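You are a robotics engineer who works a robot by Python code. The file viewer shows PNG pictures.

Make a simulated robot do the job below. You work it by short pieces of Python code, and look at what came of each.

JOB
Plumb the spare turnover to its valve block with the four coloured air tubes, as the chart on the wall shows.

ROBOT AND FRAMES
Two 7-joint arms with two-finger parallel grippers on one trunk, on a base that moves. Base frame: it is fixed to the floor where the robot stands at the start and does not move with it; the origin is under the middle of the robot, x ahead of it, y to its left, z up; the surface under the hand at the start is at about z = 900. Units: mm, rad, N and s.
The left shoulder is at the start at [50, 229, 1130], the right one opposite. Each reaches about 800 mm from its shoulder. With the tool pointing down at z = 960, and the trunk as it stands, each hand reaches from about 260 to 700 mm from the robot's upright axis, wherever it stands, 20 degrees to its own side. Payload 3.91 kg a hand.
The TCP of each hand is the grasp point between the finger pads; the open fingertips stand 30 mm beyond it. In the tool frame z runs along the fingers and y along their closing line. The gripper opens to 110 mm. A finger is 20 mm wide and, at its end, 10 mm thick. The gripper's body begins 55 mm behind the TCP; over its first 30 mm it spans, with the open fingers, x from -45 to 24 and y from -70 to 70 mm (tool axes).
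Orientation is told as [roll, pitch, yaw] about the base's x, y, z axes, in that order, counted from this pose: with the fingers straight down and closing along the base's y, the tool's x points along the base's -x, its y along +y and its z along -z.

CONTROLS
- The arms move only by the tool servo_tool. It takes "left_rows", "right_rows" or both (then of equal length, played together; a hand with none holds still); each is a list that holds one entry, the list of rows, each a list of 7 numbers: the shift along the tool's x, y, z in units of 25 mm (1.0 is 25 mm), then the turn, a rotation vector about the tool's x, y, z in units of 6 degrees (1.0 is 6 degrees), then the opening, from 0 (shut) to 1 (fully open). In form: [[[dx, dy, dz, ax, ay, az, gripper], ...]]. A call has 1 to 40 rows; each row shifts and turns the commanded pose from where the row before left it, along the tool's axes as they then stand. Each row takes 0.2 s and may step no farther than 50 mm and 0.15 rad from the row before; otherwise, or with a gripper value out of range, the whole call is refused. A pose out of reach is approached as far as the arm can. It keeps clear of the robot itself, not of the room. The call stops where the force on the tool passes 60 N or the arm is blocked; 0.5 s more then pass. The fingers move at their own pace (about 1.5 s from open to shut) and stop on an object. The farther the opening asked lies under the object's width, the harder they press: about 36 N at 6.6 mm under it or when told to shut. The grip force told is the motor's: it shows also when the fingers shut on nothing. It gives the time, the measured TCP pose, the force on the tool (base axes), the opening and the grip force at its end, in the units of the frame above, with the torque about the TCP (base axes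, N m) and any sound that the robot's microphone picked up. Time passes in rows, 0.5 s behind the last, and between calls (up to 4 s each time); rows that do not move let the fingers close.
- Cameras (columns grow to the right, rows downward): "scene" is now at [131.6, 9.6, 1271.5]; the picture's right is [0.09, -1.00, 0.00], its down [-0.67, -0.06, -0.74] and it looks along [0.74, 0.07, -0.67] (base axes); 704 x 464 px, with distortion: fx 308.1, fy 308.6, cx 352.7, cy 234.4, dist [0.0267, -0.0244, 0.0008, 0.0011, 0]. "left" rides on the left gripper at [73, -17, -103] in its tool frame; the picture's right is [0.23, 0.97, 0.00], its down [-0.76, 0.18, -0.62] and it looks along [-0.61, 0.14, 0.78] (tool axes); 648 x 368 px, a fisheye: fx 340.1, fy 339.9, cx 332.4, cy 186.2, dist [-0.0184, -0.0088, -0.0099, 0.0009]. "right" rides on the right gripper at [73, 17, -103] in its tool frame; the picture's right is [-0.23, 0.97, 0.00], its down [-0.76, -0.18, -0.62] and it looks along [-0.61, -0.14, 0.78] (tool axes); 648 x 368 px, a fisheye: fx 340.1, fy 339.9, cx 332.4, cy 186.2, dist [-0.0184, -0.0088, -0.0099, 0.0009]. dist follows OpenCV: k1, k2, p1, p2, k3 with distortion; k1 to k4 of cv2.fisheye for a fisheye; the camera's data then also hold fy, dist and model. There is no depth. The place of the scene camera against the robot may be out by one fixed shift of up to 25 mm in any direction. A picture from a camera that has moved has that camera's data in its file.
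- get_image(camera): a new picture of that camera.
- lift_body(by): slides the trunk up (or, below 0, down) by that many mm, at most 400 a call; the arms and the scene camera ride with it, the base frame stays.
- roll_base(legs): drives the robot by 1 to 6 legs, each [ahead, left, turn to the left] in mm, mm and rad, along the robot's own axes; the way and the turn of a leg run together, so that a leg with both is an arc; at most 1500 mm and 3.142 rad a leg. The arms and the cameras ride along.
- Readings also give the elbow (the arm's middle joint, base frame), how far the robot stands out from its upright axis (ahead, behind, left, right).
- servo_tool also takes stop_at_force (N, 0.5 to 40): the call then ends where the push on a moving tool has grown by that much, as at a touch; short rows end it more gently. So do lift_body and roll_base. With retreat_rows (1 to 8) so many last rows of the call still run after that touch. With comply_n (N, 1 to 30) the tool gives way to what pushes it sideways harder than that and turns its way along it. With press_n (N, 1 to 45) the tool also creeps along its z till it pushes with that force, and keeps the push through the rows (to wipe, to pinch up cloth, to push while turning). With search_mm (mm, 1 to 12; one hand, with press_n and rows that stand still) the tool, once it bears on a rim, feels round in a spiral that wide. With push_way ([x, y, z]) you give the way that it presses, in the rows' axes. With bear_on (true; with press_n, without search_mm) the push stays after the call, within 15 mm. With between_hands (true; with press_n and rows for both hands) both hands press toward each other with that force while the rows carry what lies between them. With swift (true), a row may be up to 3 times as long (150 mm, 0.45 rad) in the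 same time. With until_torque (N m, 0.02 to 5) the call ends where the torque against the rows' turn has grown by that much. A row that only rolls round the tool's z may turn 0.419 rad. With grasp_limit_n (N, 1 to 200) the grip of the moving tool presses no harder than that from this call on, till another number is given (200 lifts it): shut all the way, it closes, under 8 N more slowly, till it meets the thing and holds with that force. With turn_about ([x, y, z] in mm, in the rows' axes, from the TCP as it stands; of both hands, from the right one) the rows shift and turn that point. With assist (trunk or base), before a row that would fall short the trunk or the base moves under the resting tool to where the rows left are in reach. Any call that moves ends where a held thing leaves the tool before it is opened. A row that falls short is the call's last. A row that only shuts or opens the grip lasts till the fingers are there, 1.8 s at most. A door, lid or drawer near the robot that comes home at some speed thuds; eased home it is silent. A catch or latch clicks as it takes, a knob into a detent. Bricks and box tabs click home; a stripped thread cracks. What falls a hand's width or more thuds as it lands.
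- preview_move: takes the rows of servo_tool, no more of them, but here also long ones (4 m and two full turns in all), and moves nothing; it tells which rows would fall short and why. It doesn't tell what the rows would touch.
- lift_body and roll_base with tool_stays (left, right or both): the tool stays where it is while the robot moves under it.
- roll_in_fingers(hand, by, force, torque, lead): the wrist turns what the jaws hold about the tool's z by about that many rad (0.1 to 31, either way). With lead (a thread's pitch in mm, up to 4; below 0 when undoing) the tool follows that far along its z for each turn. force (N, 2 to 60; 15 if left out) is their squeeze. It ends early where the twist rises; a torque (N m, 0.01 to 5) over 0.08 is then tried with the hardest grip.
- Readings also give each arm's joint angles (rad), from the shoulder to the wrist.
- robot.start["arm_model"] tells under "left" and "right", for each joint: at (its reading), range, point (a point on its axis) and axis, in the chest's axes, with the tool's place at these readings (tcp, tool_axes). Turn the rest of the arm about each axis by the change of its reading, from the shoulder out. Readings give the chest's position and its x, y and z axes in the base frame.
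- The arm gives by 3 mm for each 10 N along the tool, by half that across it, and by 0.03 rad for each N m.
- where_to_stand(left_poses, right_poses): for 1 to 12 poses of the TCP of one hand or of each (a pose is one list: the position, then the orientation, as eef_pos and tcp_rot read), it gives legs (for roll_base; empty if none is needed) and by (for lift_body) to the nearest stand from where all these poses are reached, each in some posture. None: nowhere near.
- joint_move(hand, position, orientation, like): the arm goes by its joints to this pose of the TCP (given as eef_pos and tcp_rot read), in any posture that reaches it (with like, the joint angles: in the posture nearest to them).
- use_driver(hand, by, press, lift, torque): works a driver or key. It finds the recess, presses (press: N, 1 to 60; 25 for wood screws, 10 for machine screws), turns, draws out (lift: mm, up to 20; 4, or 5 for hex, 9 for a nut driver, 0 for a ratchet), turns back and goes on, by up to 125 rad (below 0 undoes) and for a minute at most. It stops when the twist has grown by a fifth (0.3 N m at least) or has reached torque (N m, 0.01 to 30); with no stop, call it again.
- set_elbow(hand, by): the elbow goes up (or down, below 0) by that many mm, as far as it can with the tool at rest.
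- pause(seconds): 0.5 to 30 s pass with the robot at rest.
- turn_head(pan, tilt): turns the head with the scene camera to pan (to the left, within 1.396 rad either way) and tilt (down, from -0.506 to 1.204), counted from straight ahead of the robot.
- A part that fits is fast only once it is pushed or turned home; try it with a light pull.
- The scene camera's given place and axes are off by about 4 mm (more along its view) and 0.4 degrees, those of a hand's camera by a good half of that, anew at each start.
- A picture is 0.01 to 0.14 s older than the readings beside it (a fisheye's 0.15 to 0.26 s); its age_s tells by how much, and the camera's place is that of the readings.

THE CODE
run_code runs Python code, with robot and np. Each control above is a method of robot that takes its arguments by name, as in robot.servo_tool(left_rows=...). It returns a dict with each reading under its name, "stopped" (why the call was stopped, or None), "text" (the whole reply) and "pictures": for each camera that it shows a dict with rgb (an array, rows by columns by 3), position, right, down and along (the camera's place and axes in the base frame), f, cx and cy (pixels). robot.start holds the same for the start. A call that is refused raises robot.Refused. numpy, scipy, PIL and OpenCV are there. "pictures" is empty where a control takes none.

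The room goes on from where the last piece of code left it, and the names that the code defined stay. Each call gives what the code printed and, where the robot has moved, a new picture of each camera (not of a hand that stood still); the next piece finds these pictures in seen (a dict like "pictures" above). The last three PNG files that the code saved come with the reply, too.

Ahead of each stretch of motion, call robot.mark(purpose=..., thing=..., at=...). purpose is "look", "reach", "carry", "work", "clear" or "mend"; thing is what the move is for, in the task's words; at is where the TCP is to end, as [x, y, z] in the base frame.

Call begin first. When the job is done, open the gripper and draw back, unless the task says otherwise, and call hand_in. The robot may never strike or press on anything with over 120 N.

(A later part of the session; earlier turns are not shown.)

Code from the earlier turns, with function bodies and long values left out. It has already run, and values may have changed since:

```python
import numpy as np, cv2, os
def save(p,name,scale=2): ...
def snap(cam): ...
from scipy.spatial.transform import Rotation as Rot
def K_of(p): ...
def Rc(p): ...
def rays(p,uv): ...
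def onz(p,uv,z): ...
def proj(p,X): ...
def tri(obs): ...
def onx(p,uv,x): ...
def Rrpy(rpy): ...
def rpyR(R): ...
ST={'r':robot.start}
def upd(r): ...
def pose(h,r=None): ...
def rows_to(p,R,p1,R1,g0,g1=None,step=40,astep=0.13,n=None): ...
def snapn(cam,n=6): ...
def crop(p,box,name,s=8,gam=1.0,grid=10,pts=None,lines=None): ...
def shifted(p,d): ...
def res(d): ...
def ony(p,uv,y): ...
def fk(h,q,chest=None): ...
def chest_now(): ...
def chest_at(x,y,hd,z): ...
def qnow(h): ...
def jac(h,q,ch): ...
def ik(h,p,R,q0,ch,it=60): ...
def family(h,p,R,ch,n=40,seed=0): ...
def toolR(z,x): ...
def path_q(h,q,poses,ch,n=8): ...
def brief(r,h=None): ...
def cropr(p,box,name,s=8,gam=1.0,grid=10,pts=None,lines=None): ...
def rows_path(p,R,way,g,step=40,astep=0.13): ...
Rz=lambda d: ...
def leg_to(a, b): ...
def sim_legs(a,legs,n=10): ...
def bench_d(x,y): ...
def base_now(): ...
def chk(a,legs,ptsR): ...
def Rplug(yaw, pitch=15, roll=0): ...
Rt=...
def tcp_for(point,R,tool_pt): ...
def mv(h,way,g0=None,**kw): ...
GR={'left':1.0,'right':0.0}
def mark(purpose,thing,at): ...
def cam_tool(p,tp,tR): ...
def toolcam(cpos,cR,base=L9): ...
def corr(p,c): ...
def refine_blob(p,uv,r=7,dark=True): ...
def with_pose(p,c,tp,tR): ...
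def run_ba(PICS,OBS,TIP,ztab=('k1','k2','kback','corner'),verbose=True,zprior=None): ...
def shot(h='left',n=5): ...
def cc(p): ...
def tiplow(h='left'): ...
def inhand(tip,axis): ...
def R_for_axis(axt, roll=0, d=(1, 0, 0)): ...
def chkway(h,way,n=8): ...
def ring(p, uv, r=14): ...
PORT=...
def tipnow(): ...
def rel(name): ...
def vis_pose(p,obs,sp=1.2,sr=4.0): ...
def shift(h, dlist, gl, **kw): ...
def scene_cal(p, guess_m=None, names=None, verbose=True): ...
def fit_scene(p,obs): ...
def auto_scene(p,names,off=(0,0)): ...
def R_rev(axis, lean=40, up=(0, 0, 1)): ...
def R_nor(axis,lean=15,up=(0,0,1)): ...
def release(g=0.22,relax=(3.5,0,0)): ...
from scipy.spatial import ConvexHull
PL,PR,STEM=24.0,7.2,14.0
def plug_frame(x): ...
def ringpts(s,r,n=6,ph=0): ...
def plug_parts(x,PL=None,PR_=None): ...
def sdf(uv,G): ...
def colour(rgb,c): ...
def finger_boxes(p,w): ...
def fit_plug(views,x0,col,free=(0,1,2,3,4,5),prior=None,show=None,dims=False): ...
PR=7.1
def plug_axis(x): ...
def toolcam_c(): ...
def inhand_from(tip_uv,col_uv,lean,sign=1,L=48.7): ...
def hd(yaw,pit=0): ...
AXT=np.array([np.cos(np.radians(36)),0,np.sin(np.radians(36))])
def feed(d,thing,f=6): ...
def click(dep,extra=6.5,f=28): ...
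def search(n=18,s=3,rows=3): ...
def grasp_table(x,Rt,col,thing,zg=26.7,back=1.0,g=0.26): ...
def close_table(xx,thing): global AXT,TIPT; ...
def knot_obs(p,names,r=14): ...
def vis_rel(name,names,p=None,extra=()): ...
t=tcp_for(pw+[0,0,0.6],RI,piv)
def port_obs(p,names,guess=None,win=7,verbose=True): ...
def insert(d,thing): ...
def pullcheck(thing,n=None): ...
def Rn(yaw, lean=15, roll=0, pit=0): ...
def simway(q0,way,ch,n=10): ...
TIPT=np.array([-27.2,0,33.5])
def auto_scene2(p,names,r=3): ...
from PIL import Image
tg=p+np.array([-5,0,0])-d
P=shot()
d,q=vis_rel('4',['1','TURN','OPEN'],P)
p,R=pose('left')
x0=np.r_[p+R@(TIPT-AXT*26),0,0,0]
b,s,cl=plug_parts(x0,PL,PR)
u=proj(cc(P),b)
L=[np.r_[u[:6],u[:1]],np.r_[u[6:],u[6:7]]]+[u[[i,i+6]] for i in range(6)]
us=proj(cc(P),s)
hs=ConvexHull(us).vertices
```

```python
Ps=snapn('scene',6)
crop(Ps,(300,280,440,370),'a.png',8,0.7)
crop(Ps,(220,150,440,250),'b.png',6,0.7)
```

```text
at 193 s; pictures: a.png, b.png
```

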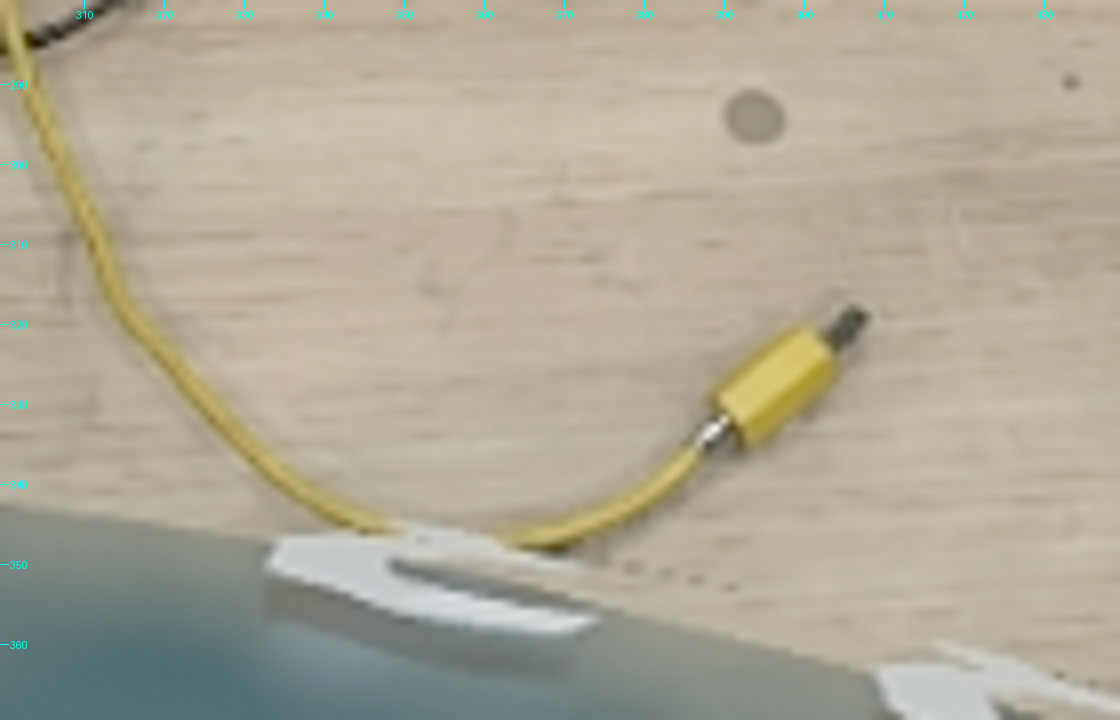

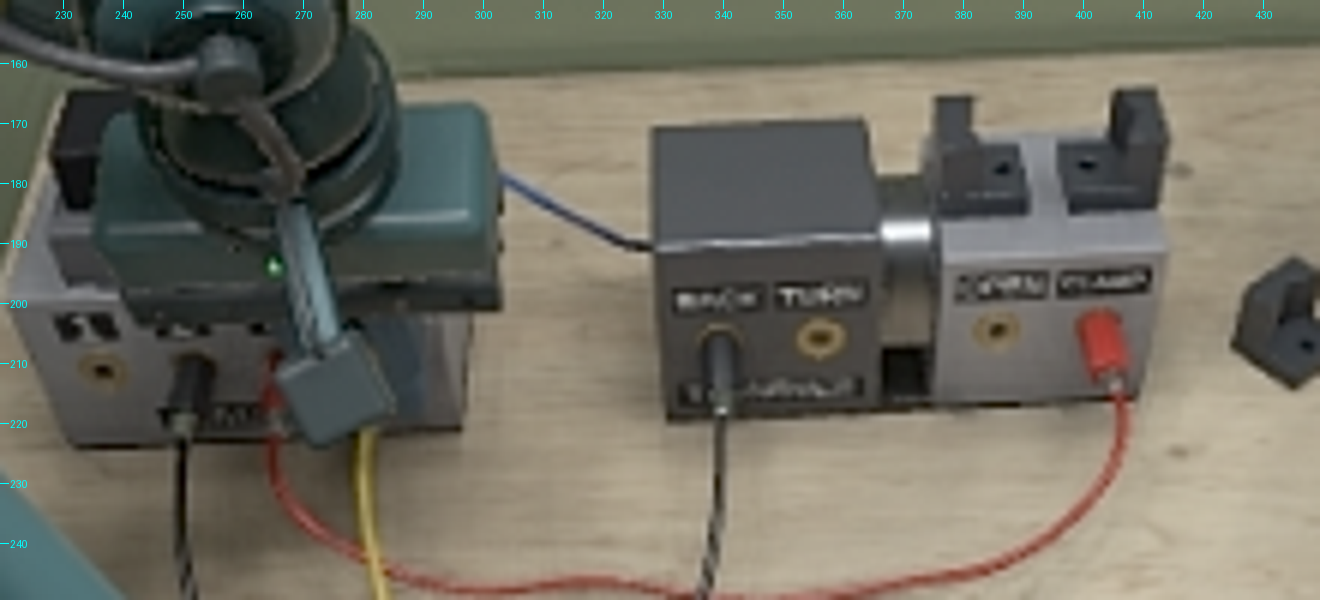

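```python
Sq5=auto_scene2(Ps,{'1':(236.5,211),'TURN':(356,205.5),'OPEN':(385.5,204.3),'k5':(393.8,294)})
a_=onz(Sq5,(391,332),906); b_=onz(Sq5,(402,323.5),906); print(a_,b_)
c=(a_+b_)/2; yaw=np.arctan2(*(b_-a_)[[1,0]]); print(np.degrees(yaw))
c[2]=905.9
xy=fit_plug([(Sq5,[])],np.r_[c,yaw,0,0],'yellow',free=(0,1,3),show='a.png')
yw=np.degrees(xy[3]); Rt=Rn(yw)
t=tcp_for(xy[:3],Rt,[0,0,26.7]); print(t)
p,R=pose('left')
simway(qnow('left'),[(p+[-10,0,42],R),([520,220,1000],Rn(yw*0.6)),(t+[0,0,35],Rt),(t,Rt)],chest_now())
```

```text
scene fix [-2.45  4.81 -3.03 -2.13 -5.22  0.3 ] res [0.2 0.3 0.2 0.2]
[[390.37 140.83 906.  ]] [[404.13 120.05 906.  ]]
Traceback (most recent call last):
  File "code96", line 4, in <module>
    c=(a_+b_)/2; yaw=np.arctan2(*(b_-a_)[[1,0]]); print(np.degrees(yaw))
                                 ~~~~~~~^^^^^^^
IndexError: index 1 is out of bounds for axis 0 with size 1
at 193 s; pictures: none, as the robot has not moved
```

```python
a_=a_[0]; b_=b_[0]
c=(a_+b_)/2; yaw=np.arctan2(*(b_-a_)[[1,0]]); print(np.degrees(yaw))
c[2]=905.9
xy=fit_plug([(Sq5,[])],np.r_[c,yaw,0,0],'yellow',free=(0,1,3),show='a.png')
yw=np.degrees(xy[3]); Rt=Rn(yw)
t=tcp_for(xy[:3],Rt,[0,0,26.7]); print(t)
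p,R=pose('left')
simway(qnow('left'),[(p+[-10,0,42],R),([520,220,1000],Rn(yw*0.6)),(t+[0,0,35],Rt),(t,Rt)],chest_now())
print(robot.preview_move(left_rows=[rows_path(p,R,[(p+[-10,0,42],R,.19),([520,220,1000],Rn(yw*0.6),.26),(t+[0,0,35],Rt),(t,Rt)],0.19)])['text'])
```

```text
-56.48034586082287
plug [397.5  130.45 905.9 ] yaw,pitch,roll [-54.2   0.    0. ] cost 25.9 
[393.46 136.06 931.69]
   [ 626.  337. 1011.] [ 1.75  1.83 -2.04  2.2  -2.05  1.29 -1.82] 0.1 el [ 465.  609. 1260.] wr [ 575.  337. 1194.]
   [ 520  220 1000] [ 1.7   1.46 -2.13  2.42 -2.16  1.22 -1.77] 0.0 el [ 541.  526. 1276.] wr [ 478.  246. 1184.]
   [393. 136. 967.] [ 1.51  0.86 -2.12  2.45 -2.34  1.25 -1.47] 0.0 el [ 585.  351. 1257.] wr [ 365.  176. 1150.]
   [393. 136. 932.] [ 1.43  0.83 -2.16  2.37 -2.45  1.21 -1.44] 0.0 el [ 582.  344. 1237.] wr [ 365.  176. 1115.]
every row is in reach
at 193 s; pictures: scene, a.png
```

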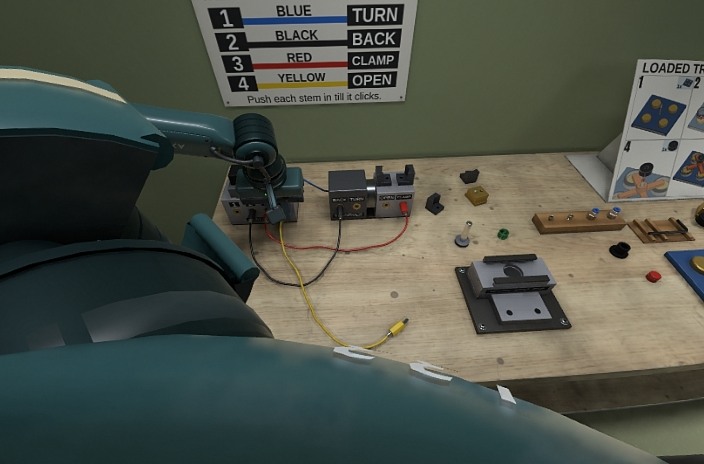

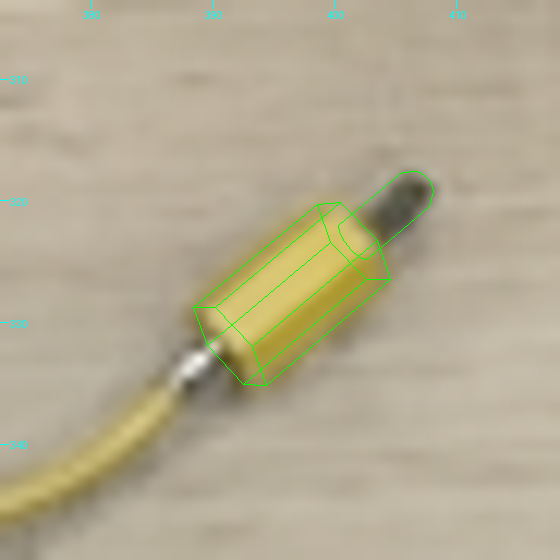

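```python
p,R=pose('left')
mark('clear','yellow tube at port 4',p+[-10,0,42])
rows=release(0.19,(4.5,0,0))
r=upd(robot.servo_tool(left_rows=[rows])); GR['left']=0.19; brief(r,'left')
p,R=pose('left')
r=mv('left',[(p+[-10,0,42],R,.19,15)])
mark('reach','free end of the yellow tube',t+[0,0,30])
r=mv('left',[([520,220,1000],Rn(yw*0.6),.26,40),(t+[0,0,30],Rt,.26,30)])
P=shot(); 
xx=fit_plug([(cc(P),finger_boxes(P,ST['r']['left_grip_width']))],xy,'yellow',free=(0,1,3),show='a.png')
```

```text
left pos [633.9, 339.7, 968.3] rot [-0.002, -0.262, 0.006] F [-0.2, -0.1, 1.0] T [0.01, 0.0, 0.02] w 20.2 gf 0.1
   q [1.705, 1.761, -2.145, 2.105, -2.105, 1.138, -1.777] elbow [480.5, 600.1, 1265.6]
t 194.2 stopped None | left joints allow a turn about the tool's z of: [1.222, -4.887] | robot x, y, heading: [69.7, 253.3, -0.855] | stands out: [515.0, 295.0, 597.0, 523.0] | chest position: [68.7, 252.0, 1280.2]
left pos [624.9, 338.9, 1011.0] rot [-0.002, -0.262, 0.004] F [-0.3, 0.4, 0.0] T [-0.01, 0.03, 0.03] w 20.2 gf 0.0
   q [1.726, 1.829, -2.016, 2.196, -2.037, 1.281, -1.822] elbow [465.6, 610.1, 1261.6]
t 195.2 stopped None | left joints allow a turn about the tool's z of: [1.222, -5.061] | robot x, y, heading: [69.8, 253.3, -0.857] | stands out: [515.0, 295.0, 595.0, 523.0] | chest position: [68.8, 252.1, 1280.1]
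left pos [390.7, 135.6, 963.9] rot [0.006, -0.259, -0.948] F [0.2, 0.1, 0.3] T [0.0, 0.01, -0.01] w 28.4 gf 0.0
   q [1.494, 0.855, -2.091, 2.443, -2.335, 1.274, -1.47] elbow [583.9, 347.4, 1248.3]
t 197.8 stopped None | left joints allow a turn about the tool's z of: [1.745, -5.411] | robot x, y, heading: [69.8, 253.3, -0.855] | stands out: [516.0, 295.0, 520.0, 524.0] | chest position: [68.4, 253.0, 1276.4]
plug [394.72 129.22 905.9 ] yaw,pitch,roll [-55.2   0.    0. ] cost 80.5
at 198 s; pictures: scene, left, a.png
```

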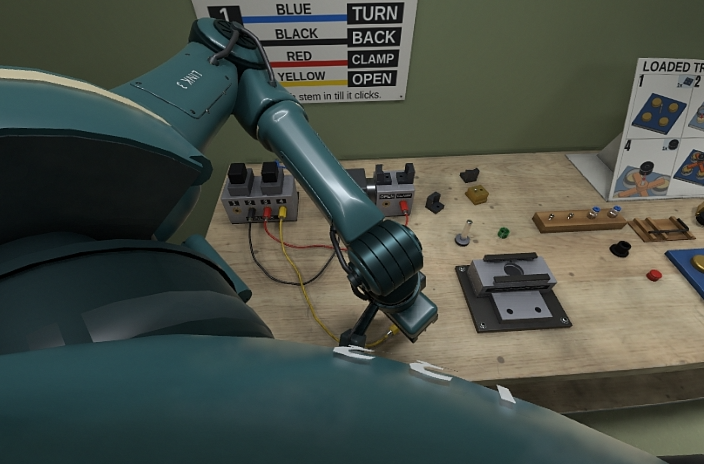

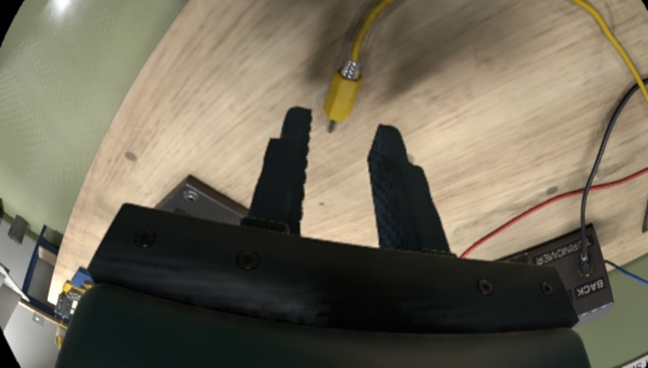

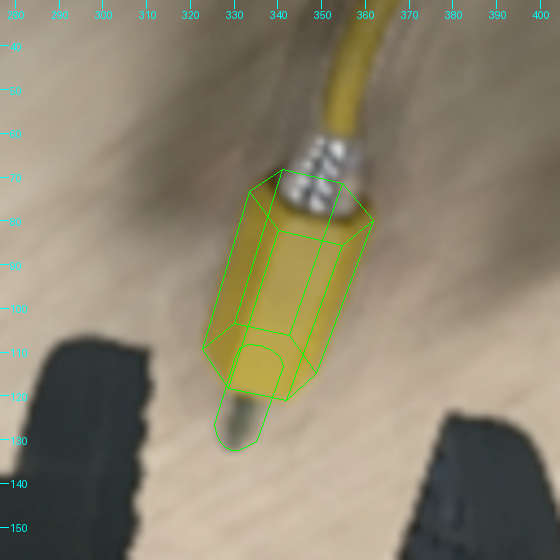

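```python
Rt=Rn(np.degrees(xx[3]))
P,xg=grasp_table(xx,Rt,'yellow','free end of the yellow tube',26.7,1.2,0.26)
```

```text
left pos [391.1, 136.6, 935.0] rot [-0.007, -0.259, -0.961] F [0.3, 0.2, -0.3] T [0.01, 0.0, 0.01] w 28.4 gf 0.1
   q [1.422, 0.85, -2.126, 2.388, -2.431, 1.218, -1.478] elbow [582.9, 348.6, 1234.8]
t 198.5 stopped None | left joints allow a turn about the tool's z of: [1.745, -5.411] | robot x, y, heading: [69.8, 253.3, -0.857] | stands out: [515.0, 295.0, 520.0, 524.0] | chest position: [68.4, 252.9, 1276.5]
left pos [390.6, 135.9, 932.3] rot [0.001, -0.266, -0.963] F [-0.5, -0.9, 0.5] T [-0.03, 0.01, -0.01] w 28.4 gf 0.1
   q [1.41, 0.838, -2.128, 2.381, -2.449, 1.225, -1.468] elbow [579.1, 348.1, 1231.3]
t 200.0 stopped stopped in row 5 (left hand): the force on the tool changed by as much as was asked; the commanded pose now lies on the row's line, as far along as the tool got | left joints allow a turn about the tool's z of: [1.92, -5.411] | robot x, y, heading: [69.7, 253.3, -0.857] | stands out: [515.0, 295.0, 517.0, 524.0] | chest position: [68.4, 253.1, 1276.5] | stopped in row 5 (left hand): the force on the tool changed by as much as was asked; the commanded pose now lies on the row's line, as far along as the tool got
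tip z 900.7
plug [395.66 130.4  905.9 ] yaw,pitch,roll [-55.3   0.    0. ] cost 56.2 
centre in tool [-0.21  0.98 27.42] axis [-0.96 -0.    0.26]
at 200 s; pictures: scene, left, a.png
```

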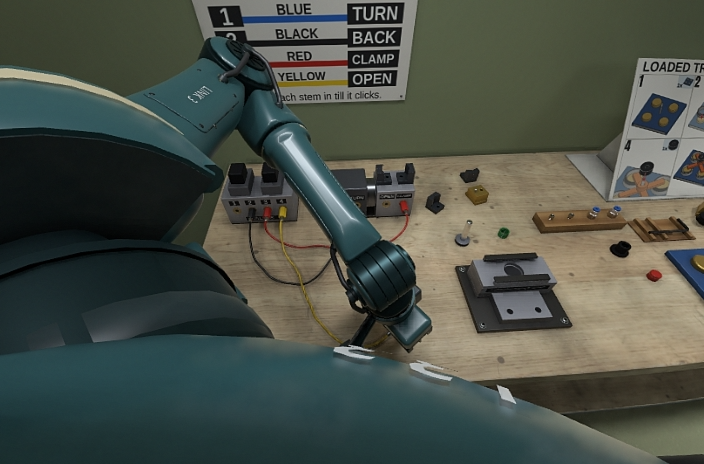

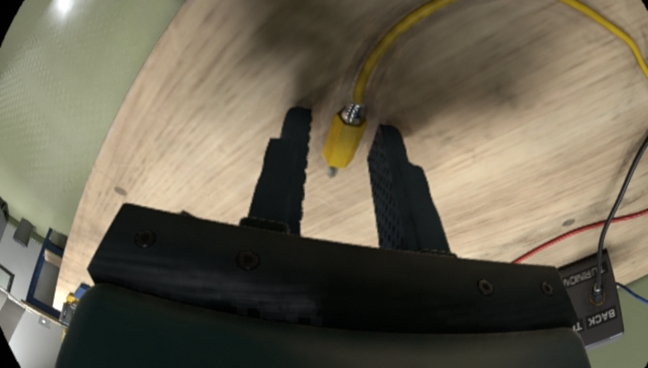

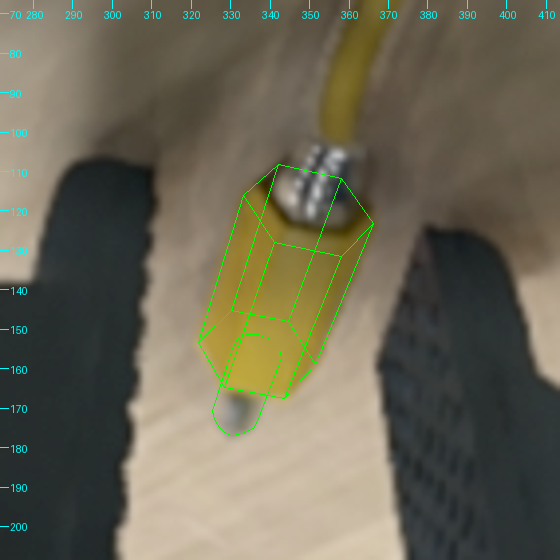

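```python
def close_table2(xx,thing,cx=-1.8):
    global TIPT,AXT
    p,R=pose('left'); c=R.T@(xx[:3]-p); a=R.T@plug_axis(xx); a[1]=0; a/=np.linalg.norm(a)
    bk=(c[0]-cx)/abs(a[0]); bk=bk if abs(bk)>0.7 else 0
    mark('reach',thing,p); shift('left',[R@[0,c[1]*0.7,0]+[0,0,0.6]-plug_axis(xx)*bk,[0,0,0]],[GR['left'],0.0])
    p2,R2=pose('left'); c2=R2.T@(xx[:3]-p2); print('c before',c,'after',c2)
    AXT=a; TIPT=np.array([c2[0],0,c2[2]+0.3])+a*26; print('TIPT',TIPT,AXT)
close_table2(xg,'free end of the yellow tube')
P=shot(); p,R=pose('left')
xh=fit_plug([(cc(P),finger_boxes(P,ST['r']['left_grip_width']))],xg,'yellow',free=(0,1),show='a.png'); print(R.T@(xh[:3]-p))
```

```text
left pos [390.9, 138.1, 931.0] rot [0.001, -0.264, -0.963] F [-0.2, -0.3, 0.7] T [0.03, 0.04, 0.0] w 13.5 gf 36.2
   q [1.41, 0.843, -2.131, 2.386, -2.452, 1.225, -1.468] elbow [581.6, 349.0, 1234.7]
t 201.1 stopped None | left joints allow a turn about the tool's z of: [1.92, -5.411] | robot x, y, heading: [69.8, 253.3, -0.857] | stands out: [515.0, 295.0, 518.0, 524.0] | chest position: [68.4, 253.1, 1276.5]
c before [-0.21  0.98 27.42] after [-2.18 -0.52 26.59]
TIPT [-27.27   0.    33.72] [-0.96  0.    0.26]
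plug [394.93 131.72 905.9 ] yaw,pitch,roll [-55.3   0.    0. ] cost 12.1 
[-0.73 -0.36 26.2 ]
at 201 s; pictures: scene, left, a.png
```

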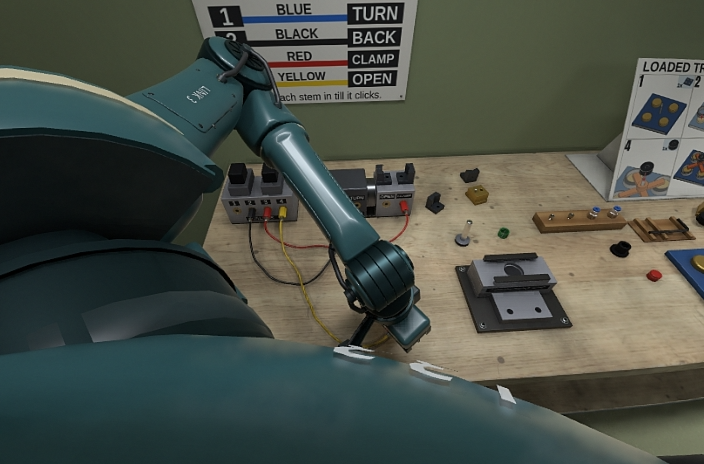

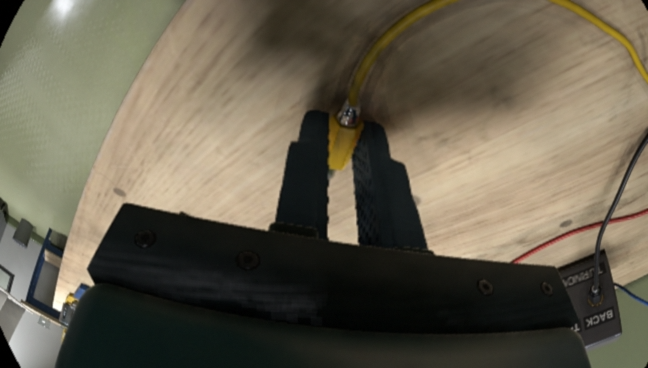

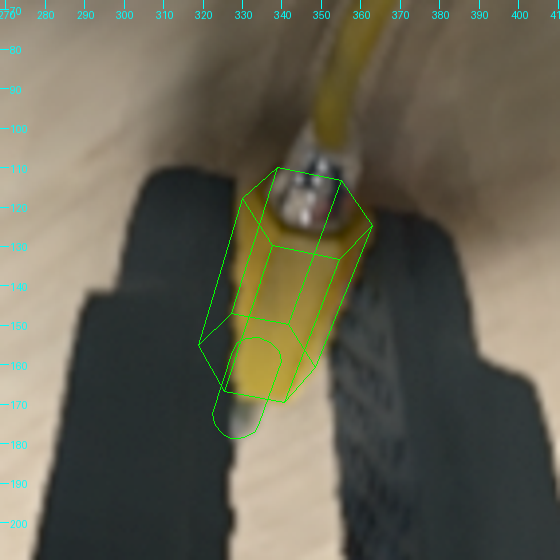

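```python
TIPT=np.array([-1.3,0,27.0])+AXT*26
RI=R_for_axis(AXT); t1=tcp_for(PORT['OPEN']+[-15,0,5],RI,TIPT); print(t1)
p,R=pose('left')
mark('carry','yellow tube to OPEN',t1)
r=mv('left',[(p+[6,0,25],R,0,15),([500,125,985],Rn(-22),0,30),(t1+[-25,0,5],RI,0,30),(t1,RI,0,12)])
rel('OPEN')
P=shot(); d,q=vis_rel('OPEN',['TURN','1'],P)
```

```text
[606.45 117.9  975.71]
left pos [606.9, 115.4, 975.5] rot [0.001, -0.27, -0.002] F [-0.8, 0.1, -0.5] T [0.01, 0.03, 0.0] w 13.5 gf 35.5
   q [1.538, 1.011, -1.922, 1.866, -1.979, 1.272, -1.316] elbow [584.4, 396.3, 1266.3]
t 204.2 stopped None | left joints allow a turn about the tool's z of: [1.745, -4.363] | robot x, y, heading: [69.8, 253.3, -0.857] | stands out: [515.0, 295.0, 550.0, 523.0] | chest position: [68.4, 253.1, 1278.6]
tip-port [-14.45  -2.54   4.93] axis [ 1. -0.  0.]
   TURN [428.4 202.9] shift [-5.1 -1. ] corr 0.91
   1 [635.  239.7] shift [-1.6 -0.1] corr 0.29
pose fix [-0.48  3.06  0.44  0.27 -0.03  0.38] res 0.06
visual tip-port [-14.92   0.54   5.37] axis [ 1. -0.  0.]
at 204 s; pictures: scene, left
```

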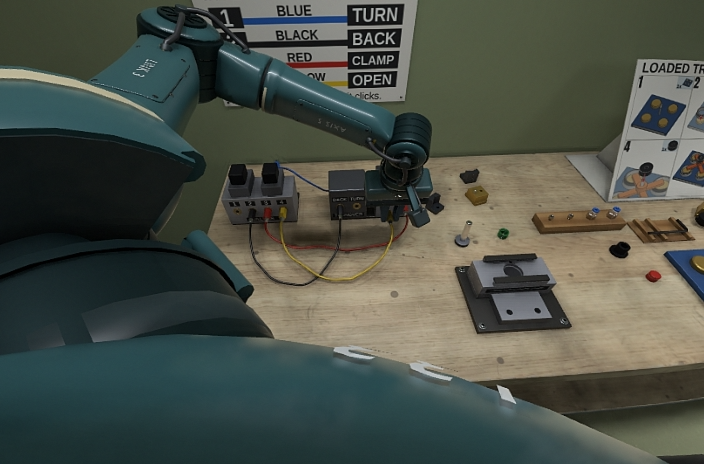

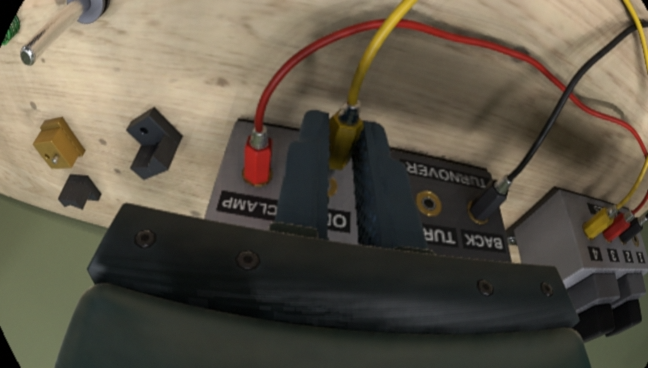

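```python
p,R=pose('left')
tg=p+np.array([-5,0,0])-d
mark('carry','yellow tube to OPEN',tg)
r=mv('left',[(tg,R,0,5)])
rel('OPEN')
P=shot(); d,q=vis_rel('OPEN',['TURN'],P)
def ovl(P,q,name='a.png',ports=()):
    p,R=pose('left'); x0=np.r_[p+R@(TIPT-AXT*26),0,0,0]
    b,s,cl=plug_parts(x0,PL,PR); u=proj(cc(P),b); L=[np.r_[u[:6],u[:1]],np.r_[u[6:],u[6:7]]]+[u[[i,i+6]] for i in range(6)]; us=proj(cc(P),s); hs=ConvexHull(us).vertices; L.append(us[np.r_[hs,hs[:1]]])
    th=np.linspace(0,2*np.pi,30)
    for n in ports: L.append(proj(q,PORT[n]+np.c_[0*th,7.5*np.cos(th),7.5*np.sin(th)]))
    crop(P,(290,90,390,210),name,7,0.7,lines=L)
ovl(P,q,ports=['OPEN'])
```

```text
left pos [616.9, 115.5, 969.8] rot [0.003, -0.27, -0.002] F [0.4, 0.8, -0.1] T [0.01, -0.01, 0.02] w 13.5 gf 36.6
   q [1.524, 1.007, -1.923, 1.826, -1.979, 1.25, -1.346] elbow [583.7, 391.4, 1264.9]
t 205.0 stopped None | left joints allow a turn about the tool's z of: [1.745, -4.363] | robot x, y, heading: [69.8, 253.3, -0.857] | stands out: [515.0, 295.0, 550.0, 523.0] | chest position: [68.5, 253.1, 1278.6]
tip-port [-4.45 -2.37 -0.77] axis [ 1. -0.  0.]
   TURN [436.5 201.9] shift [-5.7 -0.8] corr 0.92
pose fix [-0.62  3.23  0.34  0.22  0.01  0.36] res 0.06
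visual tip-port [-5.07  0.88 -0.43] axis [ 1. -0.  0.]
at 205 s; pictures: scene, left, a.png
```

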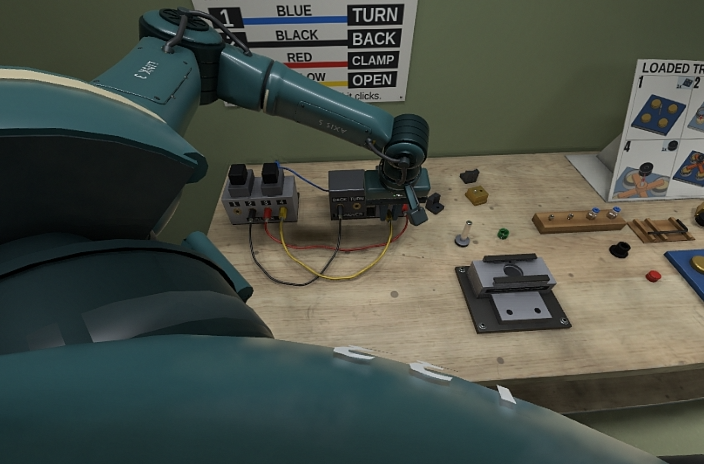

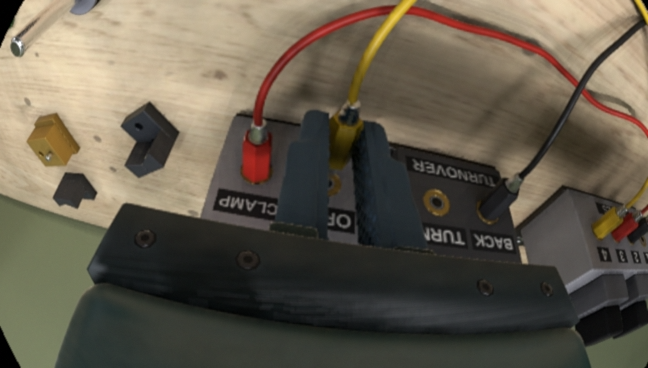

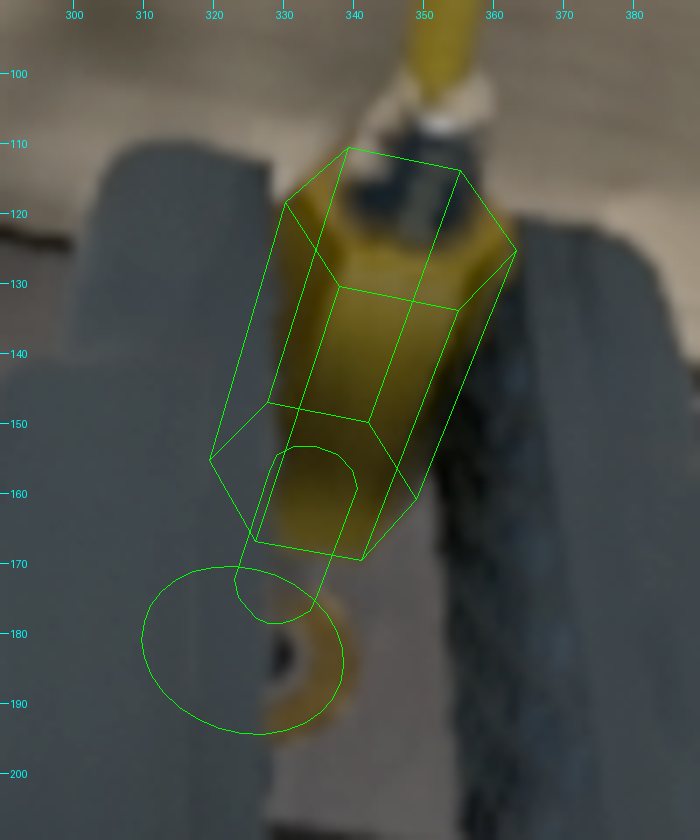

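```python
d=np.array([-4.9,0.3,-0.5])
ok=insert(d,'yellow tube into OPEN')
rel('OPEN')
```

```text
left pos [630.8, 115.8, 971.3] rot [0.004, -0.257, -0.004] F [-7.1, 0.9, -0.9] T [0.03, 0.22, 0.03] w 13.5 gf 35.9
   q [1.525, 1.009, -1.915, 1.773, -1.948, 1.237, -1.408] elbow [583.9, 395.4, 1264.3]
t 207.8 stopped None | left joints allow a turn about the tool's z of: [1.571, -4.538] | robot x, y, heading: [69.7, 253.3, -0.857] | stands out: [521.0, 295.0, 550.0, 524.0] | chest position: [68.4, 252.2, 1278.7]
depth 9.0
left pos [636.7, 116.2, 970.5] rot [0.007, -0.244, -0.004] F [-17.9, 2.8, -0.3] T [0.06, 0.4, 0.11] w 13.5 gf 36.3
   q [1.524, 1.007, -1.909, 1.74, -1.922, 1.229, -1.447] elbow [583.4, 394.2, 1265.7]
t 209.8 stopped None | left joints allow a turn about the tool's z of: [1.571, -4.538] | robot x, y, heading: [69.6, 253.3, -0.857] | stands out: [525.0, 295.0, 548.0, 525.0] | chest position: [67.2, 252.0, 1279.7] | heard: snap
depth 14.9
click True
left pos [634.1, 115.3, 969.1] rot [0.004, -0.276, 0.001] F [6.8, 2.4, -1.6] T [0.07, -0.12, 0.04] w 13.5 gf 36.2
   q [1.52, 1.007, -1.911, 1.77, -1.969, 1.239, -1.396] elbow [583.7, 394.1, 1261.8]
t 211.2 stopped None | left joints allow a turn about the tool's z of: [1.571, -4.538] | robot x, y, heading: [69.9, 253.3, -0.855] | stands out: [524.0, 295.0, 550.0, 522.0] | chest position: [68.9, 253.1, 1278.9]
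tip-port [12.91 -2.43 -1.26] axis [1.   0.   0.01]
at 211 s; pictures: scene, left
```

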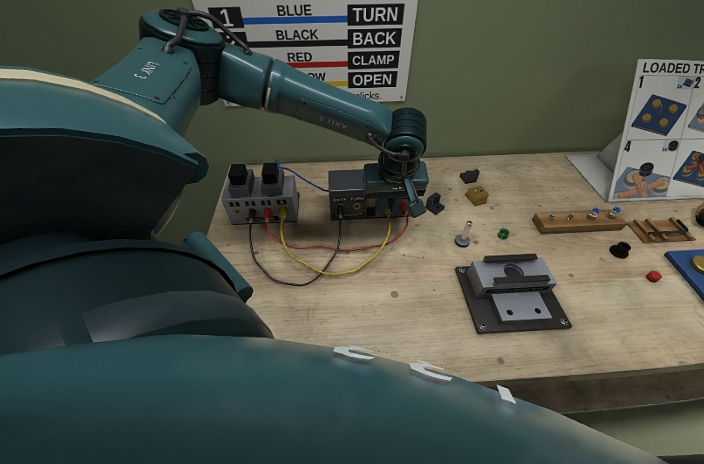

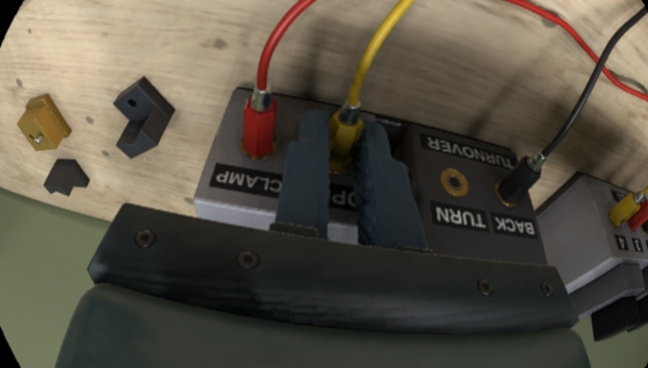

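```python
Ps=snapn('scene',6)
crop(Ps,(255,145,435,225),'b.png',7,0.7)
Sq6=auto_scene2(Ps,{'1':(236.5,211),'TURN':(356,205.5),'k5':(393.8,294)})
print(onz(Sq6,[(279,163),(290,172),(303,179),(320,188),(327,190)],902))
print(onz(Sq6,[(330,171),(363,170),(400,172)],902))
p,R=pose('left')
for yw_ in (-60,-90):
    print(yw_)
    simway(qnow('left'),[(p+[-10,0,42],R),([650,115,1070],Rn(yw_*0.3)),([790,90,1070],Rn(yw_)),([800,90,935],Rn(yw_))],chest_now())
```

```text
scene fix [-4.89  4.8  -5.59 -0.81 -1.11 -0.95] res [0.1 0.1 0.1]
[[881.68 374.76 902.  ]
 [840.5  342.31 902.  ]
 [809.5  307.05 902.  ]
 [771.63 263.31 902.  ]
 [763.04 245.98 902.  ]]
[[838.75 237.59 902.  ]
 [837.91 150.46 902.  ]
 [823.55  54.29 902.  ]]
-60
   [ 624.  115. 1011.] [ 1.6   1.04 -1.88  1.85 -1.92  1.34 -1.39] 0.0 el [ 583.  403. 1277.] wr [ 572.  114. 1194.]
   [ 650  115 1070] [ 1.71  1.11 -1.83  1.82 -1.8   1.35 -1.85] 0.1 el [ 579.  427. 1295.] wr [ 603.  130. 1254.]
   [ 790   90 1070] [ 1.79  0.98 -2.01  1.25 -1.46  1.09 -2.99] 43.3 el [ 582.  389. 1311.] wr [ 741.  140. 1255.]
   [800  90 935] [ 1.48  0.91 -1.98  1.09 -1.54  0.83 -2.99] 49.0 el [ 584.  364. 1252.] wr [ 746.  145. 1126.]
-90
   [ 624.  115. 1011.] [ 1.6   1.04 -1.88  1.85 -1.92  1.34 -1.39] 0.0 el [ 583.  403. 1277.] wr [ 572.  114. 1194.]
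   [ 650  115 1070] [ 1.72  1.14 -1.83  1.83 -1.78  1.31 -2.02] 0.2 el [ 577.  434. 1295.] wr [ 606.  137. 1254.]
   [ 790   90 1070] [ 2.1   0.89 -2.56  1.59 -1.55  0.71 -2.99] 130.7 el [ 572.  379. 1368.] wr [ 663.  133. 1222.]
   [800  90 935] [ 1.77  0.82 -2.56  1.4  -1.66  0.44 -2.99] 129.4 el [ 583.  345. 1305.] wr [ 678.  148. 1099.]
at 211 s; pictures: b.png
```

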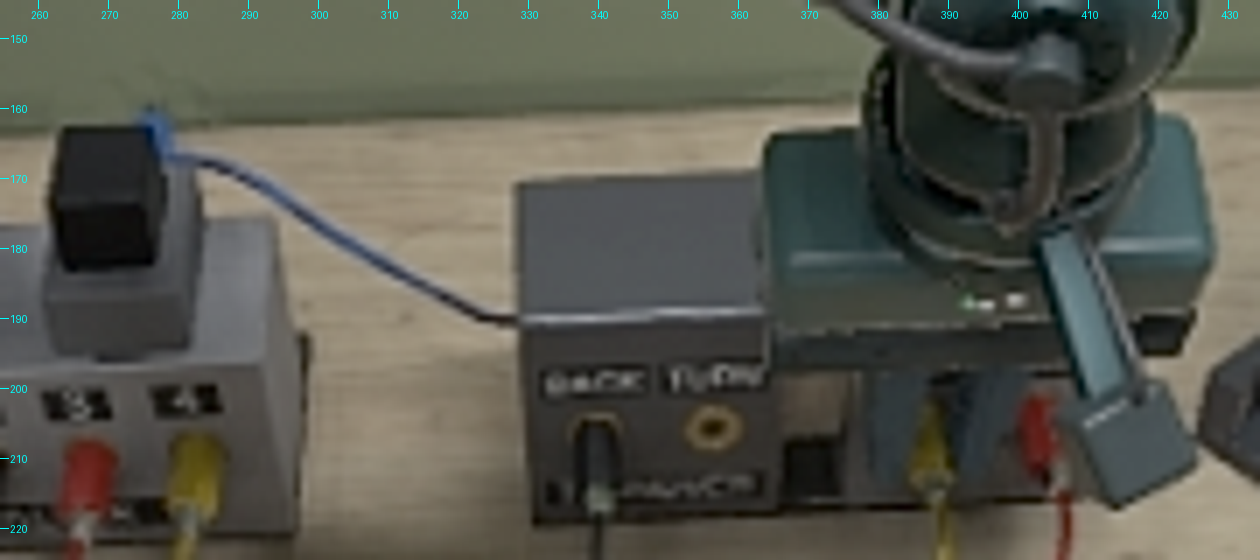

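```python
Rb=R_rev(hd(-90,0),25); print(Rb)
from scipy.spatial.transform import Slerp
def sl(Ra,Rb_,s): return Slerp([0,1],Rot.from_matrix([Ra,Rb_]))([s]).as_matrix()[0]
p,R=pose('left')
way=[(p+[-10,0,42],R,.19,15),([640,125,1065],sl(R,Rb,0.25),.22,30),([790,160,1060],Rb,.26,30)]
qq=simway(qnow('left'),way+[([800,100,925],Rb)],chest_now())
print(robot.preview_move(left_rows=[rows_path(p,R,way,0.19)])['text'])
```

```text
[[ 0.   -1.    0.  ]
 [-0.91 -0.   -0.42]
 [ 0.42  0.   -0.91]]
   [ 624.  115. 1011.] [ 1.6   1.04 -1.88  1.85 -1.92  1.34 -1.39] 0.0 el [ 583.  403. 1277.] wr [ 572.  114. 1194.]
   [ 640  125 1065] [ 1.67  1.13 -1.78  1.8  -1.7   1.39 -1.21] 0.1 el [ 578.  432. 1289.] wr [ 612.  135. 1253.]
   [ 790  160 1060] [ 1.53  1.18 -1.66  1.16 -1.21  1.13 -0.83] 0.0 el [ 574.  446. 1270.] wr [ 790.  240. 1232.]
   [800 100 925] [ 1.24  0.83 -1.64  0.71 -1.07  0.94 -1.05] 0.0 el [ 576.  349. 1205.] wr [ 800.  180. 1097.]
every row is in reach
at 211 s; pictures: scene
```

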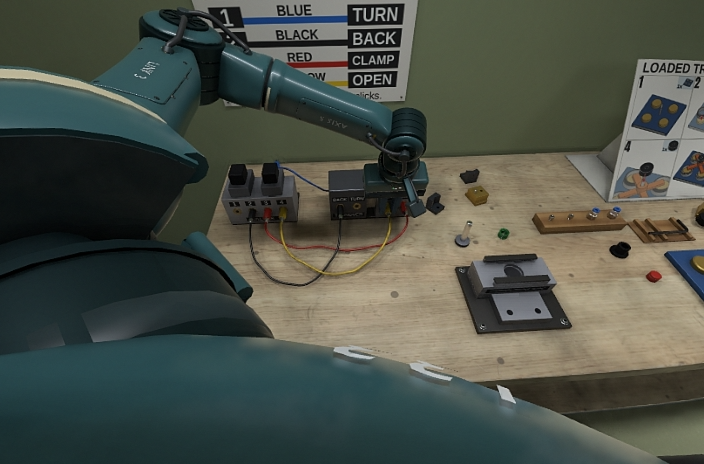

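```python
p,R=pose('left')
mark('clear','yellow tube at OPEN',p+[-10,0,42])
rows=release(0.19,(3.5,0,0))
r=upd(robot.servo_tool(left_rows=[rows])); GR['left']=0.19; brief(r,'left')
p,R=pose('left')
r=mv('left',[(p+[-10,0,42],R,.19,15)])
mark('reach','blue tube',[780,150,1060])
r=mv('left',[([636,122,1066],sl(R,Rb,0.22),.22,30),([780,150,1062],Rb,.26,30)])
P=shot(); Image.fromarray(P['rgb']).resize((1296,736),Image.LANCZOS).save('l.png')
```

```text
left pos [635.1, 115.5, 970.0] rot [-0.004, -0.265, -0.006] F [0.1, -0.3, 0.8] T [-0.01, -0.01, -0.01] w 20.5 gf 0.1
   q [1.52, 1.012, -1.908, 1.77, -1.96, 1.229, -1.412] elbow [583.1, 398.5, 1265.0]
t 212.1 stopped None | left joints allow a turn about the tool's z of: [1.571, -4.538] | robot x, y, heading: [69.7, 253.3, -0.857] | stands out: [523.0, 295.0, 551.0, 523.0] | chest position: [68.5, 252.7, 1279.8]
left pos [624.3, 115.7, 1013.7] rot [-0.006, -0.265, -0.004] F [-0.4, 0.2, -0.2] T [0.02, -0.03, 0.0] w 20.5 gf 0.1
   q [1.614, 1.044, -1.894, 1.852, -1.904, 1.319, -1.407] elbow [582.0, 403.8, 1280.1]
t 213.1 stopped None | left joints allow a turn about the tool's z of: [1.571, -4.538] | robot x, y, heading: [69.8, 253.3, -0.857] | stands out: [516.0, 295.0, 556.0, 523.0] | chest position: [68.5, 252.5, 1279.8]
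left pos [783.1, 147.0, 1060.5] rot [0.001, 0.429, 1.572] F [0.3, -0.8, -0.3] T [-0.01, 0.01, -0.01] w 28.7 gf 0.0
   q [1.545, 1.169, -1.686, 1.192, -1.225, 1.119, -0.785] elbow [575.2, 442.0, 1272.5]
t 216.3 stopped None | left joints allow a turn about the tool's z of: [2.094, -3.84] | robot x, y, heading: [69.8, 253.3, -0.857] | stands out: [596.0, 295.0, 569.0, 523.0] | chest position: [68.2, 252.8, 1277.1]
at 216 s; pictures: scene, left, l.png
```

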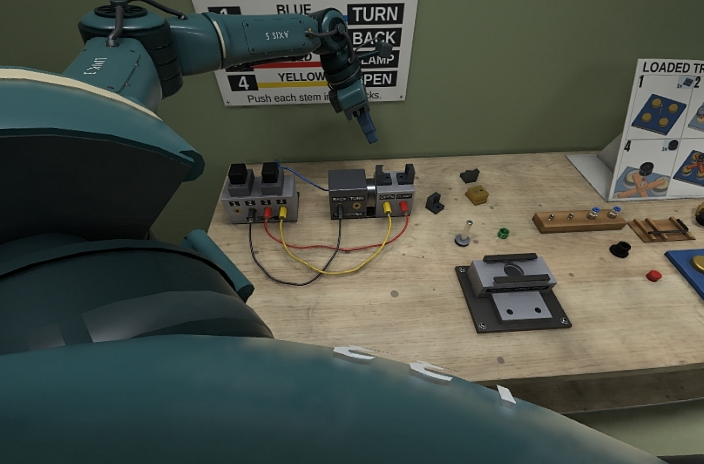

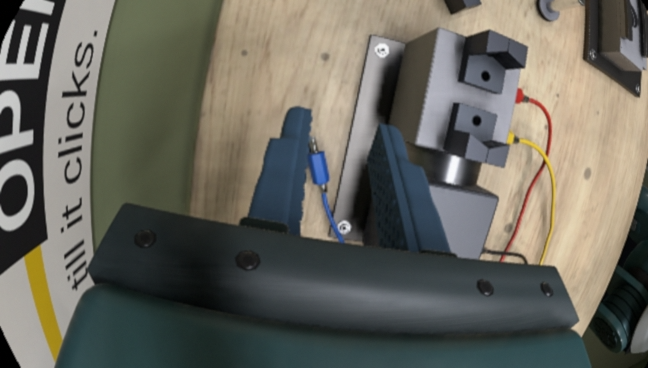

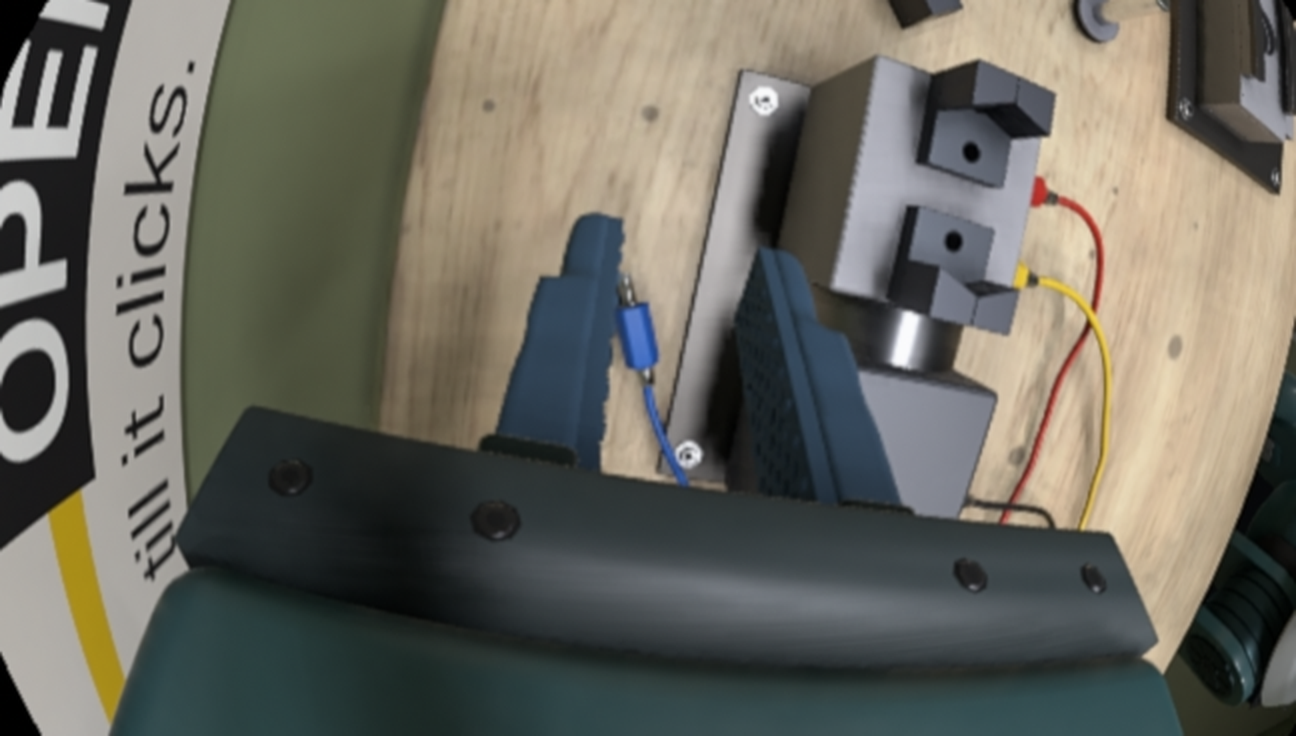

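```python
PB1=P; qb1=cc(P)
crop(P,(290,120,370,250),'b.png',7,0.7)
a_,b_=onz(qb1,[(321.5,183),(316.5,153)],906); print(a_,b_)
c=(a_+b_)/2; yaw=np.arctan2(*(b_-a_)[[1,0]]); print(np.degrees(yaw))
xb=fit_plug([(qb1,finger_boxes(P,ST['r']['left_grip_width']))],np.r_[c,yaw,0,0],'blue',free=(0,1,3),show='a.png')
print('flange',onz(qb1,[(370,35),(331,230)],904),'screw',onz(qb1,[(382,50),(344.5,227)],906))
print('tube',onz(qb1,[(324.5,195),(328,210),(334,224),(342,241)],906))
print('wall',onz(qb1,[(205,100),(191,200)],899.6))
```

```text
[772.88 187.34 906.  ] [782.04 163.01 906.  ]
-69.37731309143618
plug [778.44 174.3  906.  ] yaw,pitch,roll [-66.5   0.    0. ] cost 4.7 
flange [[758.72  56.19 904.  ]
 [755.89 228.49 904.  ]] screw [[746.57  66.84 906.  ]
 [745.   222.94 906.  ]]
tube [[768.28 197.21 906.  ]
 [762.61 209.9  906.  ]
 [754.79 221.72 906.  ]
 [744.28 236.56 906.  ]]
wall [[883.84 135.91 899.6 ]
 [884.93 225.48 899.6 ]]
at 216 s; pictures: b.png, a.png
```

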